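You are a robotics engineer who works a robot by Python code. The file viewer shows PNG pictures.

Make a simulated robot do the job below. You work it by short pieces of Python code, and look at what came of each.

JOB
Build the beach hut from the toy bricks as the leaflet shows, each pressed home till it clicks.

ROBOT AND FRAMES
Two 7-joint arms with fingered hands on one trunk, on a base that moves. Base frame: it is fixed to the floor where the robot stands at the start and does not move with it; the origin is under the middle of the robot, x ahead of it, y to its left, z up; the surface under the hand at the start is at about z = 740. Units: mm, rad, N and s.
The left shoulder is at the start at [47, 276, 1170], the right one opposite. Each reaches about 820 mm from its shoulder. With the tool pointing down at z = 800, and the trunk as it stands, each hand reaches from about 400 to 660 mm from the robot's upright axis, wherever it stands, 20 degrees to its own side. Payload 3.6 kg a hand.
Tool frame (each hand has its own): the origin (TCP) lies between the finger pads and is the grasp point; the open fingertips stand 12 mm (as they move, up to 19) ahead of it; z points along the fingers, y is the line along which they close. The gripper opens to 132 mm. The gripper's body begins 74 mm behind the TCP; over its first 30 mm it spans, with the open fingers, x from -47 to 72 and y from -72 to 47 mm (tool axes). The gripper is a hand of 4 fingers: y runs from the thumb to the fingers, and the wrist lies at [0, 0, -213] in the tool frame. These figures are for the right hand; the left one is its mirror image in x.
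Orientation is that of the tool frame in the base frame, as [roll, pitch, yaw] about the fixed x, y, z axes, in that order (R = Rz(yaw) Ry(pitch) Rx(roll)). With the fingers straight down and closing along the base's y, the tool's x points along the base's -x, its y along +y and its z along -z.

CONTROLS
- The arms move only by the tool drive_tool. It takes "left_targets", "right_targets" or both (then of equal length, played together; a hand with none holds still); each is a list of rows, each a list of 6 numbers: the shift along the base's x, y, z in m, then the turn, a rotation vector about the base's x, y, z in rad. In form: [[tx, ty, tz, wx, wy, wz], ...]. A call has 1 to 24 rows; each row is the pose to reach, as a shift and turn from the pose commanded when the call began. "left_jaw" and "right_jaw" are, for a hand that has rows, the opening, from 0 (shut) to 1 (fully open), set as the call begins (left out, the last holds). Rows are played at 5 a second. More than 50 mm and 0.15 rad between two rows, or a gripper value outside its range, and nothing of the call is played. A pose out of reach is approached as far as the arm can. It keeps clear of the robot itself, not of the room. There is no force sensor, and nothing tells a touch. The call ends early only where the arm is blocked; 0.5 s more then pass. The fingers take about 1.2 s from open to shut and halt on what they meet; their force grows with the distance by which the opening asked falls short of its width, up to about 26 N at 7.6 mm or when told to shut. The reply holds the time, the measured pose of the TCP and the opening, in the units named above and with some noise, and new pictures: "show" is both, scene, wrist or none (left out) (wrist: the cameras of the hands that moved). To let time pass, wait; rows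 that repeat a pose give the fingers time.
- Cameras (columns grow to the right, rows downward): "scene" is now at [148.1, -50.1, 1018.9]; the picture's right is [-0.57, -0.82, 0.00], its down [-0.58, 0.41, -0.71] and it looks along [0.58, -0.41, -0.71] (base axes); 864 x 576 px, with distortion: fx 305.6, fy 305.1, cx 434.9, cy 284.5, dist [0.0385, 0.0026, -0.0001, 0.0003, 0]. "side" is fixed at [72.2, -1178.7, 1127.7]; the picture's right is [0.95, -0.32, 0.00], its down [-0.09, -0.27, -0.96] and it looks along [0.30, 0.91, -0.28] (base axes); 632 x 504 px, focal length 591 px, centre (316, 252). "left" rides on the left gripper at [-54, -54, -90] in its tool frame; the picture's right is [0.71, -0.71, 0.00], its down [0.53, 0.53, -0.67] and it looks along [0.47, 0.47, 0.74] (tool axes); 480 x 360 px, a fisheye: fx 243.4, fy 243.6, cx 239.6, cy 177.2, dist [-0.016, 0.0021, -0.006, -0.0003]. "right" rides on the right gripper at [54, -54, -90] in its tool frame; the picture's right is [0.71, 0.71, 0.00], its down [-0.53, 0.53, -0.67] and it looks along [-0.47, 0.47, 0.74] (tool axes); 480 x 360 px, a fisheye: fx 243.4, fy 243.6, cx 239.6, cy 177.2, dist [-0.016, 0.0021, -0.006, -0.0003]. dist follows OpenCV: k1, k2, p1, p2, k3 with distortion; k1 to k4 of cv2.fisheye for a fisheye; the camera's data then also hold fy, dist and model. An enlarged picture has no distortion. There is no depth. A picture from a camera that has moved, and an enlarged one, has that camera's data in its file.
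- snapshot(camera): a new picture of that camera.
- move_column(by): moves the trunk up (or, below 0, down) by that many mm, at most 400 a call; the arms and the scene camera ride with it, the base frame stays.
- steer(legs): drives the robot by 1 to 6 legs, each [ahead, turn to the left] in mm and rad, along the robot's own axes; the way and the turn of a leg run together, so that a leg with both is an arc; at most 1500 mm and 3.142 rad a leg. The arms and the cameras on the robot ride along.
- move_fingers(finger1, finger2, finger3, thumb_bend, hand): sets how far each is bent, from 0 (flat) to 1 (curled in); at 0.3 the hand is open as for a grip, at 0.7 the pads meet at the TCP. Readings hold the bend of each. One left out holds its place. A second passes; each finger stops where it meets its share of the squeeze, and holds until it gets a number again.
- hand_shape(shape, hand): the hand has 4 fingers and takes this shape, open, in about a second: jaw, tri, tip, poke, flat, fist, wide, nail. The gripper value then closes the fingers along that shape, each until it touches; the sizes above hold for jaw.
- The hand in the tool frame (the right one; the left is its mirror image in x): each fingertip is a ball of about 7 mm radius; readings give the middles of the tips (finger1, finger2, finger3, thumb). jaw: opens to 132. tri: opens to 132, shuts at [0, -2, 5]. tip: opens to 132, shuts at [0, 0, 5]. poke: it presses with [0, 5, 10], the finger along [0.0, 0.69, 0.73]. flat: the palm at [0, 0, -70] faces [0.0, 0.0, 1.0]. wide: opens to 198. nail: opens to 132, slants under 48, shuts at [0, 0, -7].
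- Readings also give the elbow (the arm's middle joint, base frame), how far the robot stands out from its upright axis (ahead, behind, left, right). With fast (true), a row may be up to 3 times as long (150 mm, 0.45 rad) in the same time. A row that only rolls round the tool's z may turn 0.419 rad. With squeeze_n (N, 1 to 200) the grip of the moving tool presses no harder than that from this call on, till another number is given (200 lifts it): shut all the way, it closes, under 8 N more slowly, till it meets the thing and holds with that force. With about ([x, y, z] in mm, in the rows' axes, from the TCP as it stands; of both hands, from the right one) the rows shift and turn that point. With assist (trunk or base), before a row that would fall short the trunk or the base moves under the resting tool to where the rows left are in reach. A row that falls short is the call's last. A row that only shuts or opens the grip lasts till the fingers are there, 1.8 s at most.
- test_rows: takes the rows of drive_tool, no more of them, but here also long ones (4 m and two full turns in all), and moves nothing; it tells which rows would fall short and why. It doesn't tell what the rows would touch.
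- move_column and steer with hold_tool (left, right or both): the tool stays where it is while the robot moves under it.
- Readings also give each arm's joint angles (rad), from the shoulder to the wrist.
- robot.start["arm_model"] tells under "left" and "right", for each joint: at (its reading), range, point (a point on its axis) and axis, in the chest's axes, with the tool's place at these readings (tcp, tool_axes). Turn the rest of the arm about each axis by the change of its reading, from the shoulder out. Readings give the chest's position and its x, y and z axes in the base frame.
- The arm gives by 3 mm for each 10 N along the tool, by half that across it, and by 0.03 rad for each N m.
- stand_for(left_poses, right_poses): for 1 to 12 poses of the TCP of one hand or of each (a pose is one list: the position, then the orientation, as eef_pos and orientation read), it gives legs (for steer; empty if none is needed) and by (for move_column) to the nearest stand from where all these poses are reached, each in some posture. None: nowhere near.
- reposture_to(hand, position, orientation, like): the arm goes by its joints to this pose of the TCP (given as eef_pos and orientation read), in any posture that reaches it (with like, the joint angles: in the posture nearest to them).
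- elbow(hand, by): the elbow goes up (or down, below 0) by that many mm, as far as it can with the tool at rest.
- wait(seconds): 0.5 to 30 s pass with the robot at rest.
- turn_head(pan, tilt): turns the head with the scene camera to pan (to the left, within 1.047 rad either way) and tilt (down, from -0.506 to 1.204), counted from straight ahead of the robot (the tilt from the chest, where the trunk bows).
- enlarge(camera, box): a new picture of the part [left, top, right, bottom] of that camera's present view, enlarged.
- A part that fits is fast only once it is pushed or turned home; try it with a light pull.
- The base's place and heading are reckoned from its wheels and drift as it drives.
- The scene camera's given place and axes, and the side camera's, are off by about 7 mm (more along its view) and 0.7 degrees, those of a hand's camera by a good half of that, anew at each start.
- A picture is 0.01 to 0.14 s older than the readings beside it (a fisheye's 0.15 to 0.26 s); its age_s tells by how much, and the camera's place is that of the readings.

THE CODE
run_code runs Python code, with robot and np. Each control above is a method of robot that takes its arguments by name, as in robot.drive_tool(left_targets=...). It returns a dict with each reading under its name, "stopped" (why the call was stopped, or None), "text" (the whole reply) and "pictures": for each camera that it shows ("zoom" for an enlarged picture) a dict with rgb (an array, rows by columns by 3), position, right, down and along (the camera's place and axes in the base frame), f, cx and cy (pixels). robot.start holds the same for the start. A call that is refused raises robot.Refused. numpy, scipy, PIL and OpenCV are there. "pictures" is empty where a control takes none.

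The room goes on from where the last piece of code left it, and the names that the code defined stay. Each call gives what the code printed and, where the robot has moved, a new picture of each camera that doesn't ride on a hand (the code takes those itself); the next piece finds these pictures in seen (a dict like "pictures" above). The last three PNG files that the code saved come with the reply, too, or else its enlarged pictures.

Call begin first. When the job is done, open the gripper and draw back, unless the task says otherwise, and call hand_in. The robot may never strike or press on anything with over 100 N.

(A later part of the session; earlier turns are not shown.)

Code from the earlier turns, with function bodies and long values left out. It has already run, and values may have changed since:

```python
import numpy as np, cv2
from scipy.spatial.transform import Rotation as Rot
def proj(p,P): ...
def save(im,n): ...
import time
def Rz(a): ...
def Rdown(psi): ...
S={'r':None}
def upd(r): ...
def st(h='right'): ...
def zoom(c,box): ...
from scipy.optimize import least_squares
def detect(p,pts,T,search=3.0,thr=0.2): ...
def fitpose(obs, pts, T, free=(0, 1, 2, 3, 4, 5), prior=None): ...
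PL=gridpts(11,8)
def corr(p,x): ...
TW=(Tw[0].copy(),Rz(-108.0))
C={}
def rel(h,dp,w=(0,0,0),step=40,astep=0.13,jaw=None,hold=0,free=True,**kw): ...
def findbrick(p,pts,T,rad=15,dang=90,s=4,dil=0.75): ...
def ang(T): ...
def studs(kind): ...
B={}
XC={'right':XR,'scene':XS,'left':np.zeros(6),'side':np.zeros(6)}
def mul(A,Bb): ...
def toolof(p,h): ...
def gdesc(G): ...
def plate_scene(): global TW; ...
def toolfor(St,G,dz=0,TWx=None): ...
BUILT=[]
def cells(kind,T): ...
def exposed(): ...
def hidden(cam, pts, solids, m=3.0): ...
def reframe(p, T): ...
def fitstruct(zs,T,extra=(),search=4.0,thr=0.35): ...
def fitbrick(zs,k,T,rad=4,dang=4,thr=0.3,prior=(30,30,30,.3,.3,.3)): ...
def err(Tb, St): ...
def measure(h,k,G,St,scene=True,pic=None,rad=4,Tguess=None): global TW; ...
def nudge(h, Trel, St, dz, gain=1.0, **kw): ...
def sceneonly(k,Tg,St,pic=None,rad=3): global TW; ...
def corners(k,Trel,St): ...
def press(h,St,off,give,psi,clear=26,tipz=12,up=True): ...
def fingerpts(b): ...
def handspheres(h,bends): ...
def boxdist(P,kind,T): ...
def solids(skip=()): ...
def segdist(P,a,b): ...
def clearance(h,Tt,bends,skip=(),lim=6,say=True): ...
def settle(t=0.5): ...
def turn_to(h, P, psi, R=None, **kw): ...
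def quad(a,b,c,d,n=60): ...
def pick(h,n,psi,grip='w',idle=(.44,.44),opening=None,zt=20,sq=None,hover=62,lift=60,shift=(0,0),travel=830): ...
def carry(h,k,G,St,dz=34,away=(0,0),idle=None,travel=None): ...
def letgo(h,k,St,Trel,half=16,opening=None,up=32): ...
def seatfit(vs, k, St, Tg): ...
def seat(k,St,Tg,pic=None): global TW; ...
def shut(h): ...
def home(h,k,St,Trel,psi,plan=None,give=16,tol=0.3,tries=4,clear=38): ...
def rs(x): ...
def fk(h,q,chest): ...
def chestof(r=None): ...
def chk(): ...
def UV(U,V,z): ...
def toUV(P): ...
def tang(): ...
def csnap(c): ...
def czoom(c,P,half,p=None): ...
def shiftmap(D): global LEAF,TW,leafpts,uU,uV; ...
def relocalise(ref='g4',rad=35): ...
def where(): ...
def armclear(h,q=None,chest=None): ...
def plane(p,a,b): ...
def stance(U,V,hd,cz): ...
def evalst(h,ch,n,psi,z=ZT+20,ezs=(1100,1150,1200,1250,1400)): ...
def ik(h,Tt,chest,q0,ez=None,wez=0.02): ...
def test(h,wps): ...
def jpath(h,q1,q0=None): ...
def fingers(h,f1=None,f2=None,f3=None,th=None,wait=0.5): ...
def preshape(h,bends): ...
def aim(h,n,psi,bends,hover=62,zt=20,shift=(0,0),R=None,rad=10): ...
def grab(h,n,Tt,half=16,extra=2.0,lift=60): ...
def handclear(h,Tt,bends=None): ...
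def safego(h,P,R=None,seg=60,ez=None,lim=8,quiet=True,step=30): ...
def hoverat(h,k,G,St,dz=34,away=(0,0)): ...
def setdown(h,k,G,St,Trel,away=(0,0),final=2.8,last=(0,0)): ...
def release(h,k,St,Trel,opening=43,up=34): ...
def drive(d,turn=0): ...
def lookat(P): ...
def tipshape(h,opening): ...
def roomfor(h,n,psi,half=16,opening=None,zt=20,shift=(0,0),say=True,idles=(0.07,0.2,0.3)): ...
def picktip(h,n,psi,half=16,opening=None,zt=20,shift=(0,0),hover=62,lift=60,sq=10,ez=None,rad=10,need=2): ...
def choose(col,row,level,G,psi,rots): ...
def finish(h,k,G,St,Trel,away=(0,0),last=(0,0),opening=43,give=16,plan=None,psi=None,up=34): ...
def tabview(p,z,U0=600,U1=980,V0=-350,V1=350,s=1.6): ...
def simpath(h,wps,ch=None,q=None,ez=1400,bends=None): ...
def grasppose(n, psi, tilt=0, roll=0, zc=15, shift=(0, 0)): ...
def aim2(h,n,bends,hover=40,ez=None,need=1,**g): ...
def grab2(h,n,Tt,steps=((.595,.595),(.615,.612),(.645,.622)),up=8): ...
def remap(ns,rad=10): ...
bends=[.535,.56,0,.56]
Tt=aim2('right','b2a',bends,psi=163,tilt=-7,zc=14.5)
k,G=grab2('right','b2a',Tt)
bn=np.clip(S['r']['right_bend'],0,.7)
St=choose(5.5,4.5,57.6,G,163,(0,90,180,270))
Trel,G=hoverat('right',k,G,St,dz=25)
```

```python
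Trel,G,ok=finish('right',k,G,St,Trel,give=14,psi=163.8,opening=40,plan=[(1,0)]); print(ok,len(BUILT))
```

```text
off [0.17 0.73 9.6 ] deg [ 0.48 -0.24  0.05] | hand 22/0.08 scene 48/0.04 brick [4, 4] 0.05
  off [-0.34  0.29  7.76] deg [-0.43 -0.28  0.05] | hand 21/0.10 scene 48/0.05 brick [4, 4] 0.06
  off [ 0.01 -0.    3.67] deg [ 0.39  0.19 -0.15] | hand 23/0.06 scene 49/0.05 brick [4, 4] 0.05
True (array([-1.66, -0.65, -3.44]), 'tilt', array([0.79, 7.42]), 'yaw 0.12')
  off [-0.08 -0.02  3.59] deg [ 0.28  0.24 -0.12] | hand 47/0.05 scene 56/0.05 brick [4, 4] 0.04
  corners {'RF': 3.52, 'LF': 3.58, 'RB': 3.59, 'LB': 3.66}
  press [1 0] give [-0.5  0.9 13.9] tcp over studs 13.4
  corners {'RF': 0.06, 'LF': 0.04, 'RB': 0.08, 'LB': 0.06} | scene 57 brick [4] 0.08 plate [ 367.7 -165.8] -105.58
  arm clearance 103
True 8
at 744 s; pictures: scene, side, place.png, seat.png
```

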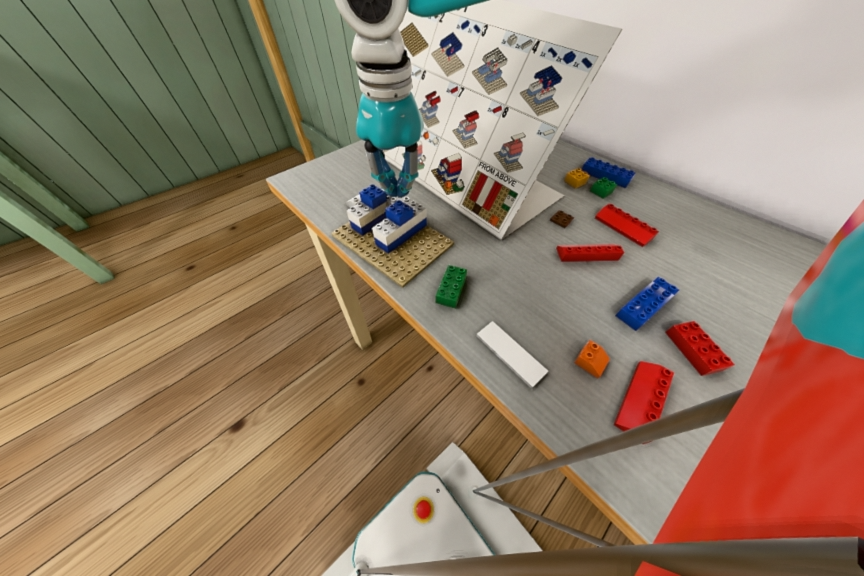

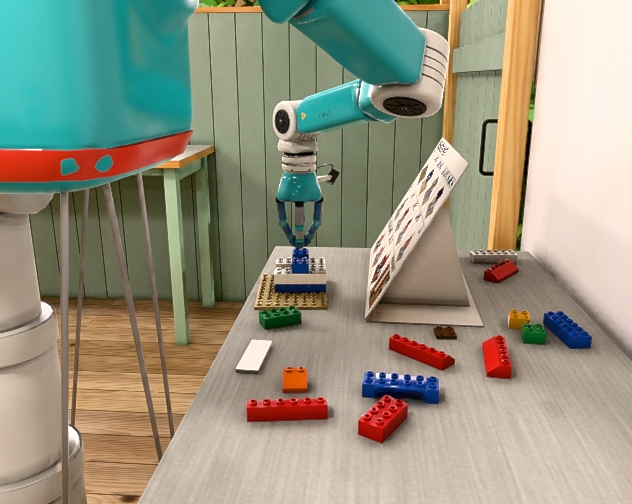

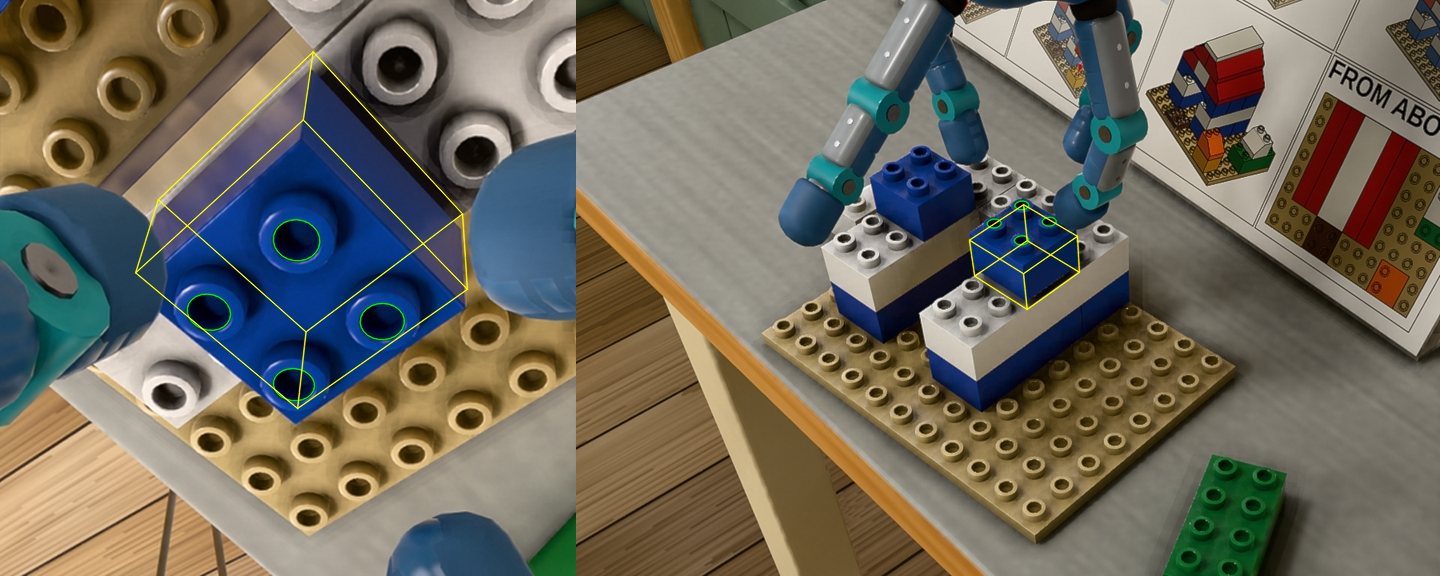

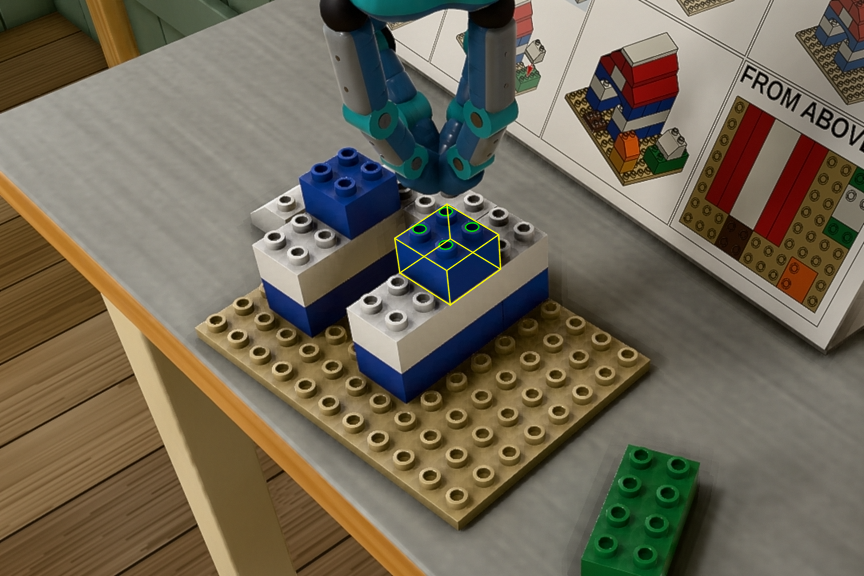

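```python
bends=[.54,.355,0,.355]
Tt=grasppose('arch',243,tilt=-7,zc=13); clearance('right',Tt,bends,skip=['arch'],lim=15)
safego('right',UV(420,-100,880),Rdown(190),ez=1150)
drive(-60)
safego('right',UV(540,-330,850),Rdown(230),quiet=False)
preshape('right',bends)
Tt=aim2('right','arch',bends,psi=243,tilt=-7,zc=13); st()
```

```text
clearance {'f1': (1.5, 'table'), 'f2': (5.2, 'table'), 'f3': (13.5, 'red4'), 'th': (5.2, 'table')}
  at [ 420. -100.  880.] elbow z 1185.3 arm 119 hand (135, 'f1-leaflet') q [ 0.93  1.03 -1.28  1.87 -1.92  1.3   0.46]
base UV [ 126. -550.] heading 87.6
[419. -99. 879.] elbow [ 608. -300. 1180.] 156
   [ 444. -145.  874.] elbow z 1187.9 [ 0.92  1.06 -1.28  1.79 -1.88  1.26  0.22] 142
   [ 469. -191.  868.] elbow z 1197.8 [ 0.85  1.18 -1.3   1.95 -1.93  1.2   0.13] 123
   [ 491. -236.  862.] elbow z 1212.5 [ 0.78  1.31 -1.33  2.08 -1.99  1.13  0.02] 118
   [ 516. -283.  856.] elbow z 1229.1 [ 0.69  1.43 -1.36  2.18 -2.07  1.04 -0.11] 125
   [ 539. -331.  851.] elbow z 1249.3 [ 0.6   1.55 -1.4   2.26 -2.17  0.94 -0.23] 115
  at [ 540. -330.  850.] elbow z 1249.3 arm 115 hand (101, 'f1-leaflet') q [ 0.6   1.55 -1.4   2.26 -2.17  0.94 -0.23]
  at [ 582. -377.  796.] elbow z 1236.9 arm 114 hand (128, 'f1-leaflet') q [ 0.59  1.52 -1.58  2.07 -2.08  0.78 -0.63]
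arch score 0.63 12 [ 409.34 -570.2   762.52] [  0.     0.   -26.85] err 0.21
  clearance {'f1': (1.5, 'table'), 'f2': (5.2, 'table'), 'th': (5.2, 'table')}
right t 759.0 p [ 409.6 -569.   796.1] psi -116.7 z [-0.057 -0.114 -0.992] w 57.6 q [0.588, 1.525, -1.581, 2.077, -2.084, 0.787, -0.63] el [497.4, -709.1, 1240.3]
at 759 s; pictures: scene, side, pick.png
```

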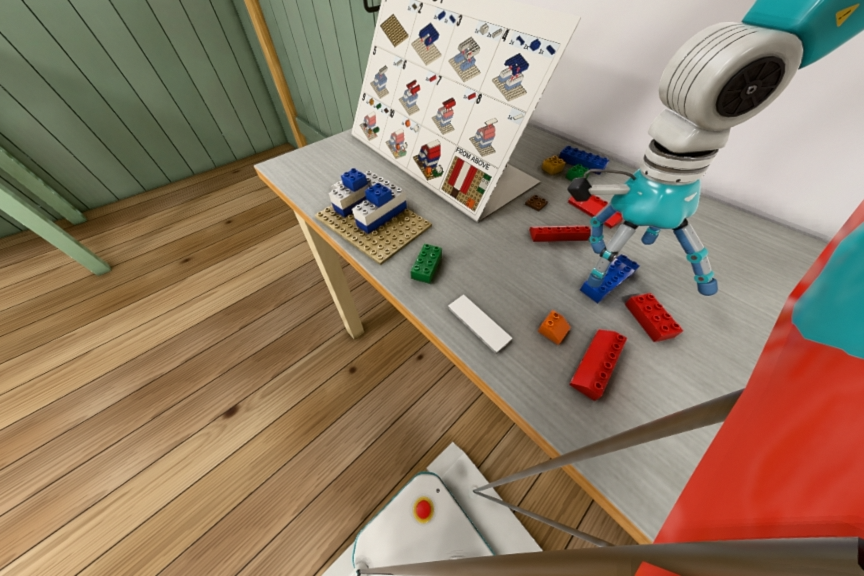

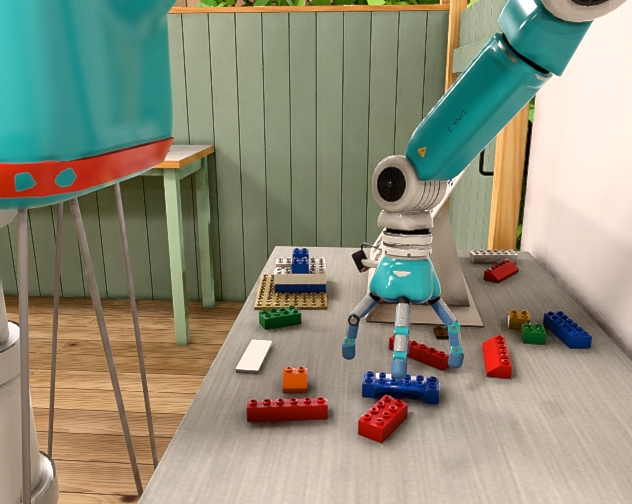

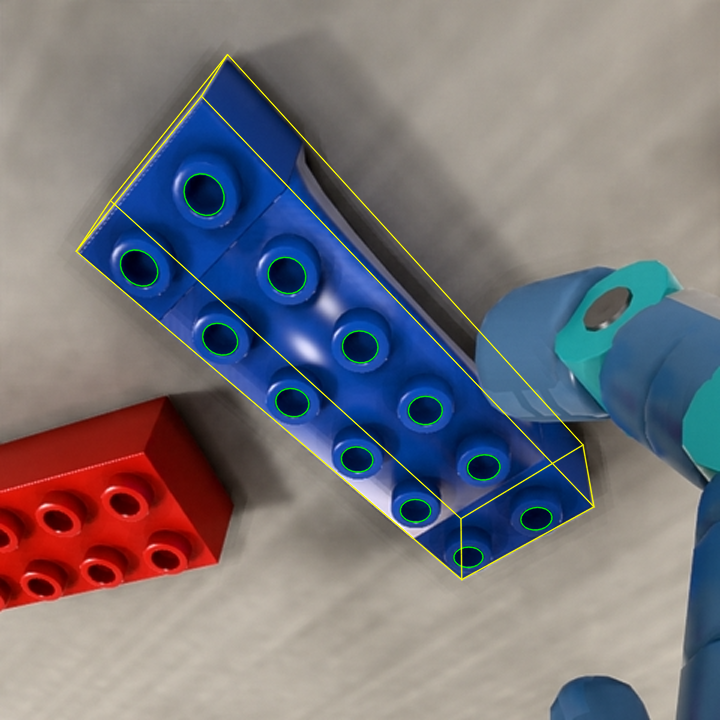

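```python
Tt=grasppose('arch',243,tilt=-7,zc=14)
k,G=grab2('right','arch',Tt,steps=((.39,.39),(.415,.412),(.445,.423)))
```

```text
before (array([-2.81, -0.17, -4.53]), 'tilt', array([0.02, 6.83]), 'yaw 90.14') 12
fingers 45.4 [0.54, 0.42, 0.07, 0.4] [[33.1, -0.1, 6.1], [-0.1, 52.8, 5.3], [-95.1, 0.0, -8.9], [-0.1, -51.2, 4.3]]
  in hand (array([-2.77,  1.45, -5.3 ]), 'tilt', array([1.4, 7. ]), 'yaw 90.12') 12 0.08
at 768 s; pictures: scene, side, pick.png
```

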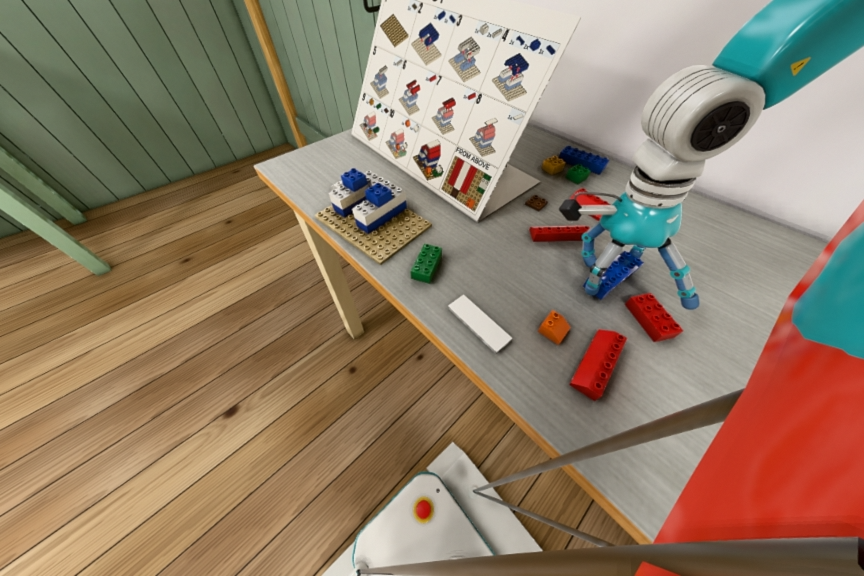

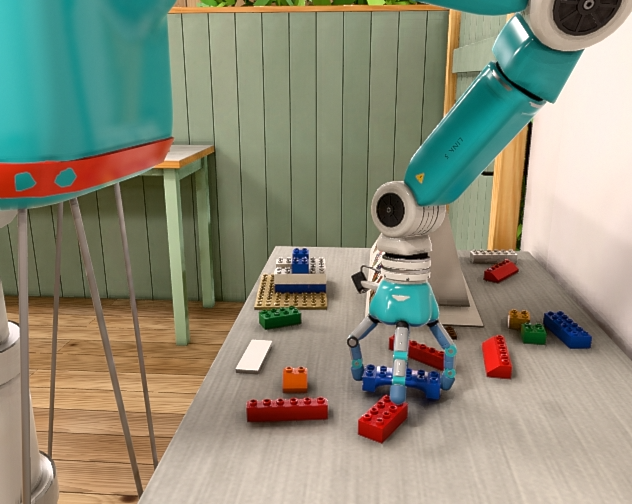

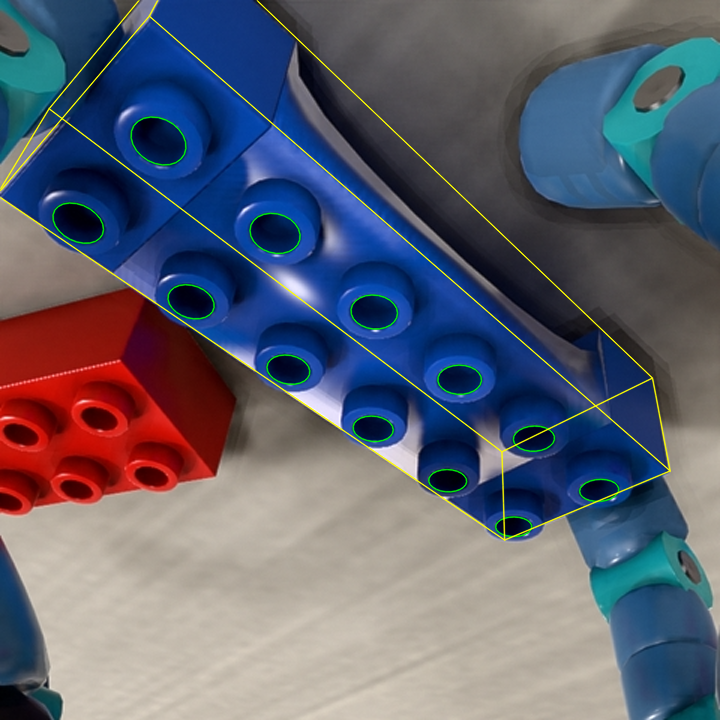

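```python
safego('right',C['right'][0]+[0,0,100],step=16)
safego('right',UV(440,-200,880),Rdown(190)); safego('right',UV(400,-100,880),Rdown(170))
drive(110); lookat(TW[0]); relocalise()
St=choose(3.5,2.5,57.6,G,163,(0,180))
Trel,G=hoverat('right',k,G,St,dz=34,away=(0,-2.5))
```

```text
at [ 582. -377.  866.] elbow z 1291.8 arm 113 hand (136, 'cam-leaflet') q [ 0.64  1.71 -1.51  2.26 -1.96  0.87 -0.7 ]
  at [ 440. -200.  880.] elbow z 1194.2 arm 115 hand (103, 'f1-leaflet') q [ 0.86  1.14 -1.29  2.02 -1.97  1.25  0.51]
  at [ 400. -100.  880.] elbow z 1170.8 arm 152 hand (120, 'f1-leaflet') q [ 0.97  0.86 -1.23  1.61 -1.9   1.34  0.69]
base UV [ 130. -439.] heading 87.7
[ 398. -100.  878.] elbow [ 647. -230. 1172.] 106
  ref g4 0.7 [-0.3  0.2  0. ] 0.0
  drift at plate [-0.4  0.6  0. ] 0.12 55 0.04 z 749.8
base UV [ 130. -439.] heading 87.4
  at [377.   7. 878.] elbow z 1163.3 arm 100 hand (149, 'f1-leaflet') q [ 0.95  0.83 -1.19  1.57 -1.8   1.3   0.73]
  at [377.   7. 835.] elbow z 1138.2 arm 90 hand (140, 'f1-leaflet') q [ 0.9   0.78 -1.22  1.47 -1.85  1.22  0.69]
  off [ 0.01 -1.98 33.17] deg [ 0.79  0.03 -0.1 ] | hand 28/0.06 scene 51/0.04 brick [12, 12] 0.08
  in hand (array([-2.65,  1.51, -5.12]), 'tilt', array([1.36, 7.7 ]), 'yaw 90.06')
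fingers 45.1 [0.54, 0.42, 0.07, 0.4] [[33.1, -0.1, 6.1], [-0.1, 52.8, 5.3], [-95.1, 0.0, -8.9], [-0.1, -51.2, 4.3]]
  clearance {'f1': (6.6, 'built6'), 'f2': (7.5, 'built7'), 'th': (9.6, 'built4')}
at 785 s; pictures: scene, side, place.png
```

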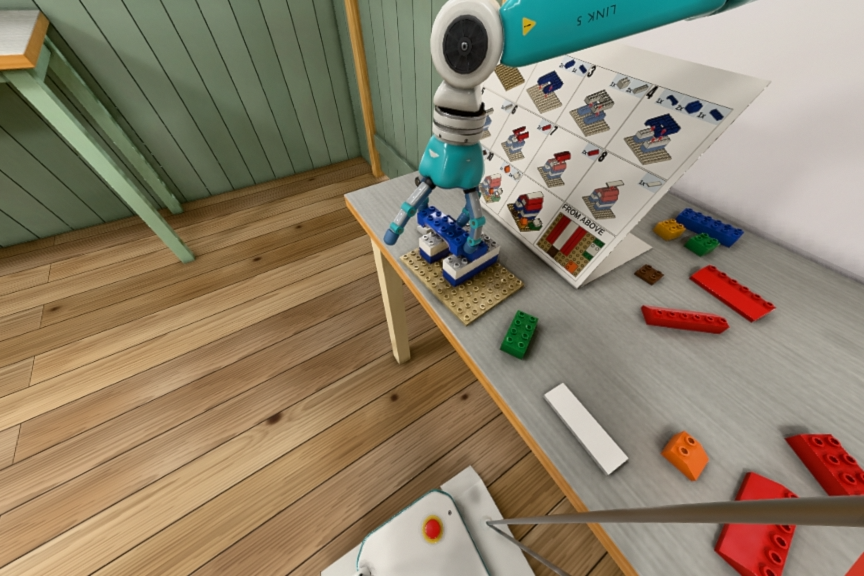

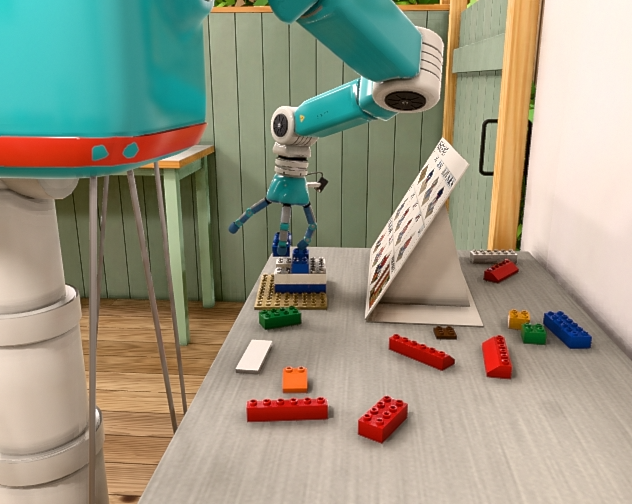

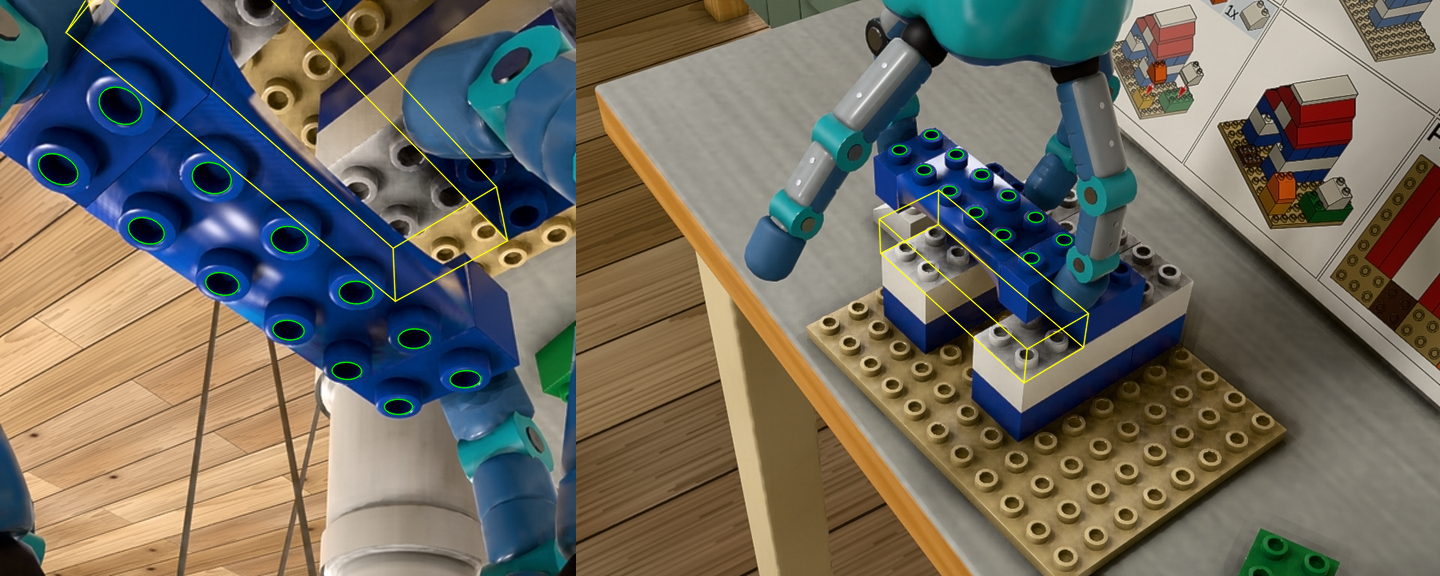

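```python
Trel,G,ok=finish('right',k,G,St,Trel,away=(0,-2.5),last=(0,-0.2),give=12,psi=164.4,opening=108,plan=[(0,0),(30,0),(-28,0)]); print(ok,len(BUILT))
```

```text
off [-0.37 -2.7  10.19] deg [-0.03 -0.03  0.35] | hand 22/0.04 scene 49/0.04 brick [12, 12] 0.07
  off [ 0.02 -0.25  7.33] deg [-0.12 -0.08 -0.17] | hand 22/0.06 scene 50/0.04 brick [12, 12] 0.07
  off [-0.02 -0.02  3.54] deg [ 0.88  0.04 -0.1 ] | hand 17/0.05 scene 50/0.04 brick [12, 12] 0.09
True (array([-2.73,  1.65, -5.49]), 'tilt', array([1.46, 8.7 ]), 'yaw 90.04')
  off [-0.06  0.13  3.49] deg [ 1.13  0.05 -0.05] | hand 33/0.06 scene 51/0.04 brick [12, 12] 0.05
  corners {'LF': 3.36, 'LB': 3.68, 'RF': 3.3, 'RB': 3.61}
  press [0 0] give [ 0.6  1.2 11.2] tcp over studs 12.7
  press [30  0] give [-1.   2.6 12.1] tcp over studs 13.6
  press [-28   0] give [-1.8  0.4 12.5] tcp over studs 14.0
  corners {'LF': 0.38, 'LB': 0.45, 'RF': 0.08, 'RB': 0.16} | scene 58 brick [12] 0.06 plate [ 367.  -164.6] -105.55
  press [-14.1   0.8] give [-0.8  1.3 10.2] tcp over studs 11.7
  corners {'LF': 0.44, 'LB': 0.51, 'RF': 0.12, 'RB': 0.19} | scene 55 brick [11] 0.06 plate [ 367.2 -166.1] -105.49
  press [-15.2   0.7] give [ 0.2  0.2 11.7] tcp over studs 13.2
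  corners {'LF': 0.44, 'LB': 0.51, 'RF': 0.08, 'RB': 0.15} | scene 57 brick [11] 0.05 plate [ 367.5 -166.2] -105.59
  press [-17.3   0.7] give [-0.6 -0.  11.2] tcp over studs 12.7
  corners {'LF': 0.43, 'LB': 0.49, 'RF': 0.12, 'RB': 0.18} | scene 56 brick [11] 0.08 plate [ 367.7 -165.5] -105.69
  press [-14.9   0.6] give [-0.4  0.6 12. ] tcp over studs 13.5
  corners {'LF': 0.4, 'LB': 0.47, 'RF': 0.12, 'RB': 0.19} | scene 55 brick [11] 0.07 plate [ 367.8 -166.1] -105.65
  arm clearance 101
False 8
at 837 s; pictures: scene, side, place.png, seat.png
```

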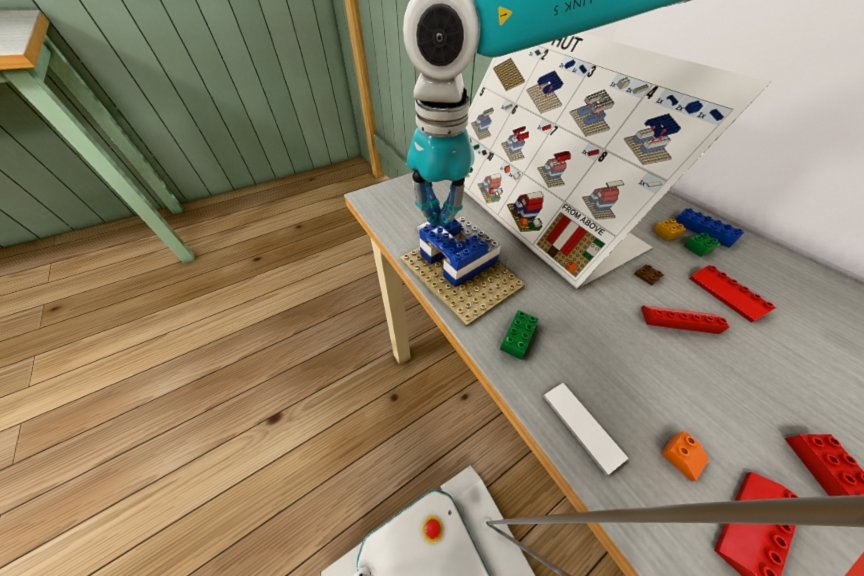

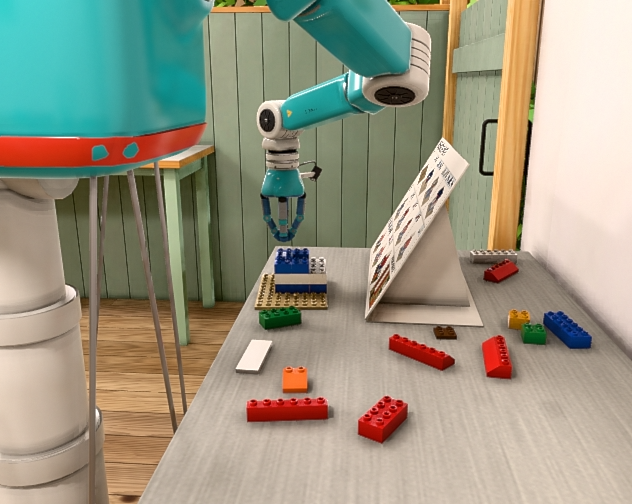

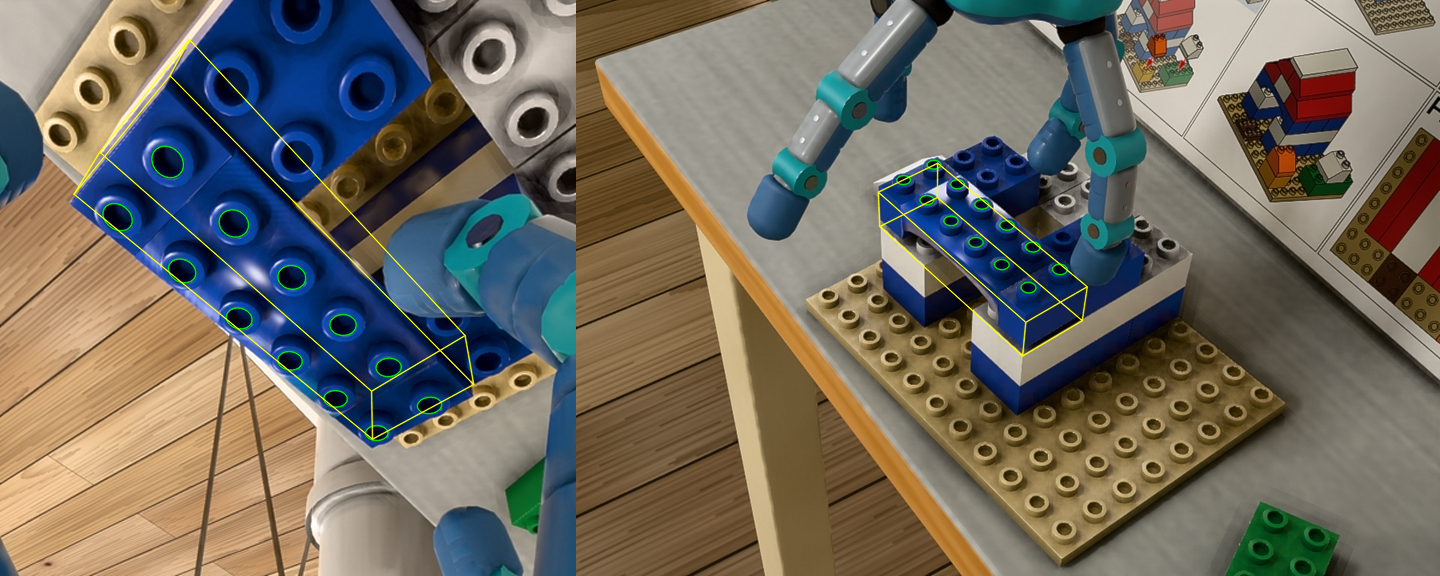

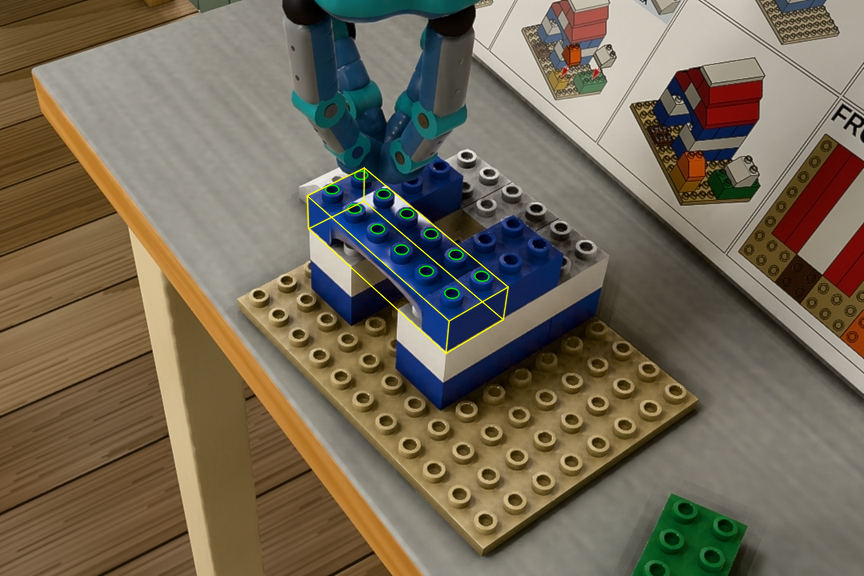

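```python
lib20 = r'''
def viewset(h,centre,halfs=(100,)):
    p=csnap(h); zs=[czoom(h,centre,95,p)]
    uv=proj(p,TW[0]+PL@TW[1].T); ok=(uv[:,0]>70)&(uv[:,0]<410)&(uv[:,1]>8)&(uv[:,1]<270); left=uv[ok]
    left=left[np.abs(left-np.clip(proj(p,centre),95,[385,265])).max(1)>80]
    for it in range(2):
        if len(left)<3: break
        best=max((((np.abs(left-[u,v]).max(1)<62).sum(),u,v) for u in range(110,380,20) for v in range(70,220,20)))
        zs.append(corr(zoom(h,[best[1]-70,best[2]-70,best[1]+70,best[2]+70]),XC[h])); left=left[np.abs(left-best[1:]).max(1)>=62]
    return zs
def survey(sets,quiet=False):
    pts=exposed(); base=pts[:,2]==0; obs={}
    for zs in sets:
        T,ns,es=fitstruct(zs,TW)
        if T is None: continue
        cam=T[1].T@(zs[0]['position']-T[0]); vis=~hidden(cam,pts,BUILT,1.5)
        ds=[[x for x in detect(z,pts,T,1.2,0.4) if vis[x[0]]] for z in zs]
        for z,d in zip(zs,ds):
            for x in d: obs.setdefault(x[0],[]).append((id(zs),z,x[1],T))
    # bundle: camera poses and free top studs, the plate's studs fixed
    ids=sorted({o[0] for v in obs.values() for o in v}); top=[i for i,v in obs.items() if not base[i] and len({o[0] for o in v})>=2]
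    rows=[(i,ids.index(o[0]),reframe(o[1],o[3]),o[2]) for i,v in obs.items() if base[i] or i in top for o in v]
    groups={}
    for i,c,z,uv in rows: groups.setdefault((c,id(z['rgb'])),[z,[],[]]); g=groups[(c,id(z['rgb']))]; g[1].append(i); g[2].append(uv)
    def res(x):
        P=pts.copy(); P[top]+=x[6*len(ids):].reshape(-1,3); o=[]
        for (c,_),(z,ii,uv) in groups.items():
            Q=P[ii]@Rot.from_rotvec(x[6*c+3:6*c+6]/100).as_matrix().T+x[6*c:6*c+3]
            o.append(((proj(z,Q)-np.array(uv))*np.linalg.norm(Q-z['position'],axis=1)[:,None]/z['f']).ravel())
        return np.concatenate(o+[x*0.01])
    s=least_squares(res,np.zeros(6*len(ids)+3*len(top)),loss='cauchy',f_scale=0.06,max_nfev=40)
    dev=dict(zip(top,s.x[6*len(ids):].reshape(-1,3)))
    print('  views',len(ids),'residual %.3f'%np.median(np.abs(s.fun[:-len(s.x)])))
    for j in range(7,-1,-1):
        line=''
        for c in range(11):
            m=[i for i in top if abs(pts[i,0]-(c-5)*16)<1 and abs(pts[i,1]-(j-3.5)*16)<1]
            line+=' %5.2f'%dev[m[0]][2] if m else '     .'
        print('  row',j,line)
    return dev
def lookround(h,z,psis=(110,170,235),centre=None,off=(0,0,0)):
    c=mul(TW,(np.array([-24,10,0.]),np.eye(3)))[0] if centre is None else centre; sets=[]
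    rel(h,[0,0,0],jaw=1.0)
    for ps in psis:
        back=Rz(ps+45)@[-22,0,0]
        safego(h,np.array([c[0],c[1],z])+back+off,Rdown(ps)); settle(); sets.append(viewset(h,c+[0,0,(z-750)*0.4]))
    return sets
'''
open('lib20.py','w').write(lib20); exec(lib20)
BUILT.append((k,St))
safego('right',C['right'][0]+[0,0,25])
sets=lookround('right',865,psis=(100,160,220,275))
safego('right',UV(420,40,940),Rdown(200)); settle()
sets.append([czoom('scene',TW[0]+[0,0,20],75)])
t0=time.time(); dev=survey(sets); print(time.time()-t0)
save(np.hstack([s_[0]['rgb'] for s_ in sets[:3]]),'a.png')
```

```text
at [377.  21. 870.] elbow z 1159.1 arm 106 hand (168, 'f1-leaflet') q [ 0.99  0.77 -1.23  1.52 -1.92  1.35  0.8 ]
  at [425.   3. 865.] elbow z 1146.9 arm 86 hand (95, 'th-leaflet') q [ 0.85  0.87 -1.11  1.6  -1.97  1.37  1.85]
  at [419.  24. 865.] elbow z 1164.8 arm 91 hand (90, 'f1-leaflet') q [ 0.95  0.84 -1.22  1.51 -1.9   1.3   0.78]
  at [398.  29. 865.] elbow z 1173.9 arm 106 hand (92, 'f1-leaflet') q [ 1.03  0.81 -1.32  1.48 -1.85  1.26 -0.22]
  at [383.  15. 865.] elbow z 1185.9 arm 121 hand (114, 'f2-leaflet') q [ 1.08  0.81 -1.41  1.54 -1.83  1.22 -1.09]
  at [420.  40. 940.] elbow z 1213.4 arm 130 hand (123, 'f2-leaflet') q [ 1.11  0.92 -1.24  1.56 -1.75  1.38  0.09]
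  views 5 residual 0.015
  row 7      .  0.03  0.04  0.04  0.06  0.04  0.05     .     .     .     .
  row 6      .  0.09  0.17  0.03  0.04  0.18  0.17     .     .     .     .
  row 5      .  0.23  0.12     .     .  0.06  0.08     .     .     .     .
  row 4      .  0.15  0.13     .     .  0.11  0.09     .     .     .     .
  row 3      .  0.14  0.14  0.12  0.07  0.07  0.07     .     .     .     .
  row 2      .  0.14  0.10  0.08  0.08  0.06  0.03     .     .     .     .
  row 1      .     .     .     .     .     .     .     .     .     .     .
  row 0      .     .     .     .     .     .     .     .     .     .     .
25.787903308868408
at 856 s; pictures: scene, side, a.png
```

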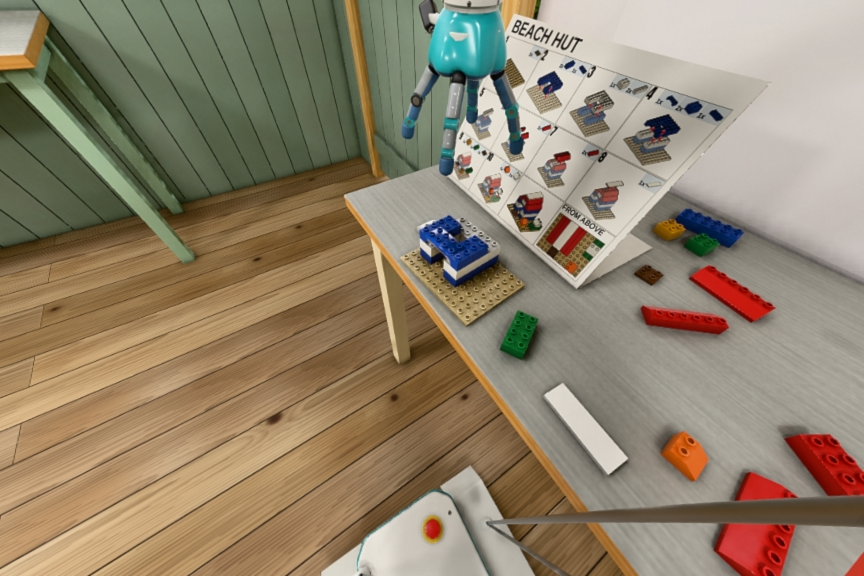

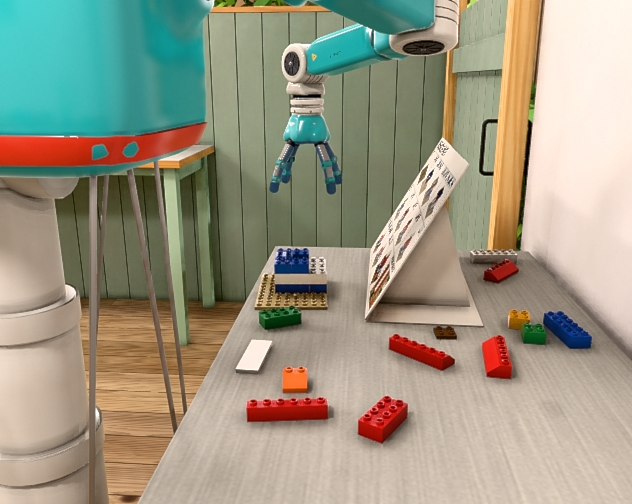

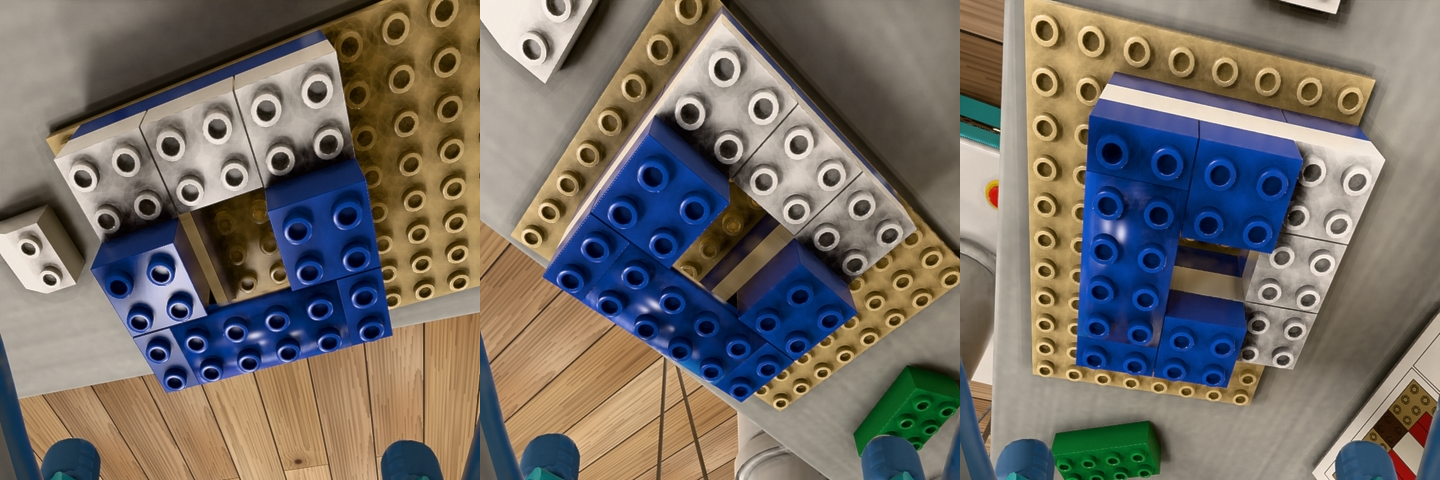

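```python
rel('right',[0,0,0],jaw=0.4)
safego('right',UV(420,20,950),Rdown(150),ez=1230)
drive(130); lookat(TW[0]); relocalise()
sd=csnap('side')
for n in ['y2','g2','b6b']:
    kk,T=B[n]; z=czoom('side',T[0],50,sd); T2,scv=findbrick(z,studs(kk),T,rad=12,dang=5); print(n,round(scv,2),(T2[0]-T[0]).round(1))
bends=[0,.355,.575,.355]
for tl in (-7,-10):
    Tt=grasppose('b6b',-13,tilt=tl,zc=14); print(toUV(Tt[0]-213*Tt[1][:,2]).round(0),handclear('right',Tt,bends)); clearance('right',Tt,bends,skip=['b6b'],lim=25)
```

```text
at [420.  20. 950.] elbow z 1238.2 arm 161 hand (168, 'f1-leaflet') q [ 1.17  0.99 -1.33  1.67 -1.7   1.33  1.03]
base UV [ 134. -306.] heading 87.6
[418.  23. 949.] elbow [ 667.  -96. 1250.] 160
  ref g4 0.71 [-0.7  1.2  0. ] 0.0
  drift at plate [-0.6  1.5  0. ] 0.08 68 0.04 z 749.6
base UV [ 135. -307.] heading 87.5
y2 0.68 [0. 0. 0.]
g2 0.71 [0. 0. 0.]
b6b 0.63 [0. 0. 0.]
[ 823. -175.  969.] (11, 'f3-wall')
  clearance {'f1': (11.4, 'table'), 'f2': (6.2, 'table'), 'f3': (9.9, 'table'), 'th': (6.2, 'table')}
[ 812. -176.  967.] (13, 'f3-wall')
  clearance {'f1': (6.1, 'table'), 'f2': (6.2, 'table'), 'f3': (11.3, 'table'), 'th': (6.2, 'table')}
at 866 s; pictures: scene, side, 1598_zoom.png, 1599_zoom.png, 1600_zoom.png
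```

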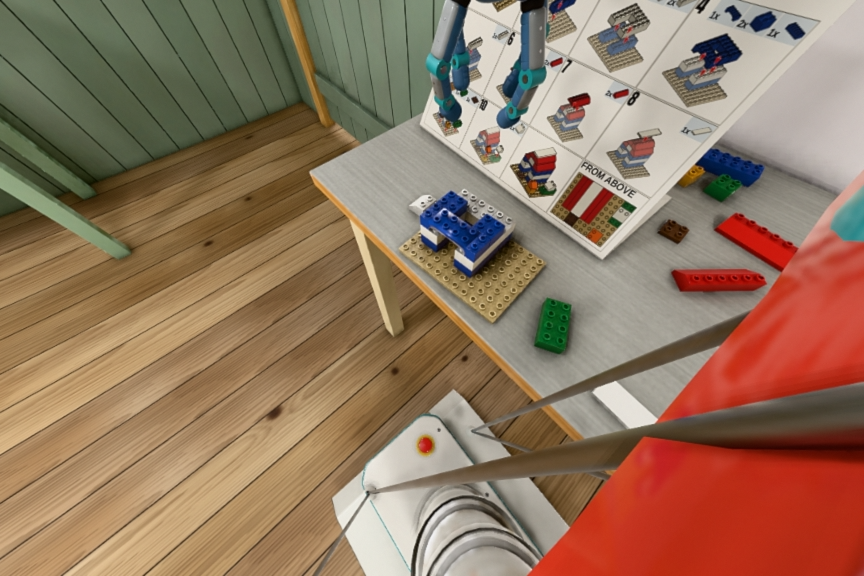

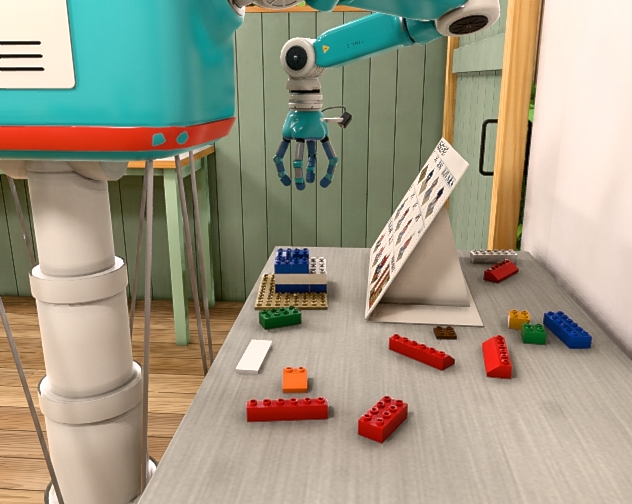

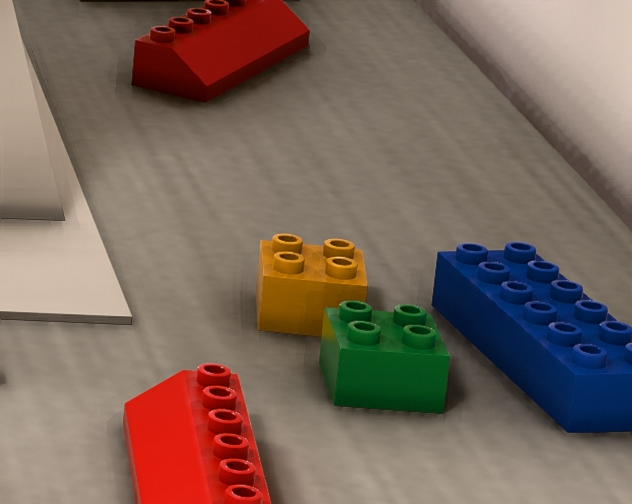

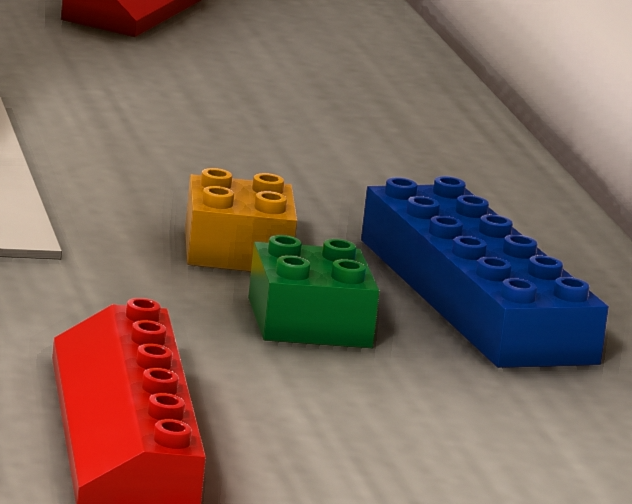

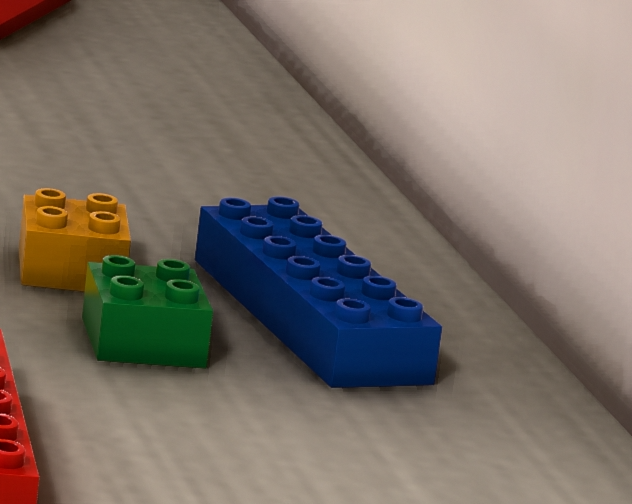

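```python
safego('right',UV(560,20,1075),Rdown(90))
safego('right',UV(790,-80,1075),Rdown(20))
safego('right',UV(815,-150,880),Rdown(0),seg=45)
preshape('right',bends)
Tt=aim2('right','b6b',bends,psi=-13,tilt=-7,zc=14); st(); print(armclear('right'))
k,G=grab2('right','b6b',Tt,steps=((.39,.39),(.415,.412),(.445,.423)))
```

```text
at [ 560.   20. 1075.] elbow z 1341.9 arm 113 hand (113, 'th-leaflet') q [ 1.13  1.72 -1.18  2.17 -1.42  1.37  1.88]
  at [ 790.  -80. 1075.] elbow z 1394.8 arm 60 hand (59, 'f1-leaflet') q [ 1.    2.13 -1.44  1.76 -1.18  1.16  2.17]
  at [ 815. -150.  880.] elbow z 1335.9 arm 39 hand (39, 'f3-wall') q [ 0.68  1.87 -1.74  1.63 -1.08  0.54  2.34]
  at [ 849. -171.  798.] elbow z 1270.4 arm 28 hand (10, 'f3-wall') q [ 0.56  1.64 -1.83  1.42 -1.11  0.3   2.59]
b6b score 0.68 12 [ 731.5  -475.08  762.4 ] [ 0.    0.   77.13] err 0.32
  clearance {'f2': (6.2, 'table'), 'f3': (9.9, 'table'), 'th': (6.2, 'table')}
right t 884.8 p [ 735.2 -471.8  798.8] psi -12.4 z [ 0.12  -0.032 -0.992] w 105.1 q [0.562, 1.644, -1.833, 1.417, -1.114, 0.297, 2.59] el [591.3, -507.1, 1270.4]
{'upper': (229, 127), 'elbow': (205, 100), 'fore': (80, 35), 'wrist': (77, 28), 'hand': (91, 27)}
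  before (array([-0.31, -1.41, -3.73]), 'tilt', array([-0.49,  6.89]), 'yaw 89.81') 12
fingers 98.5 [0.0, 0.42, 0.57, 0.4] [[99.5, -0.4, -13.5], [0.2, 53.0, 4.7], [-27.9, 0.6, 4.5], [0.3, -51.2, 3.4]]
  in hand (array([-0.95,  0.97, -5.48]), 'tilt', array([0.65, 6.8 ]), 'yaw 89.77') 12 0.06
at 894 s; pictures: scene, side, pick.png
```

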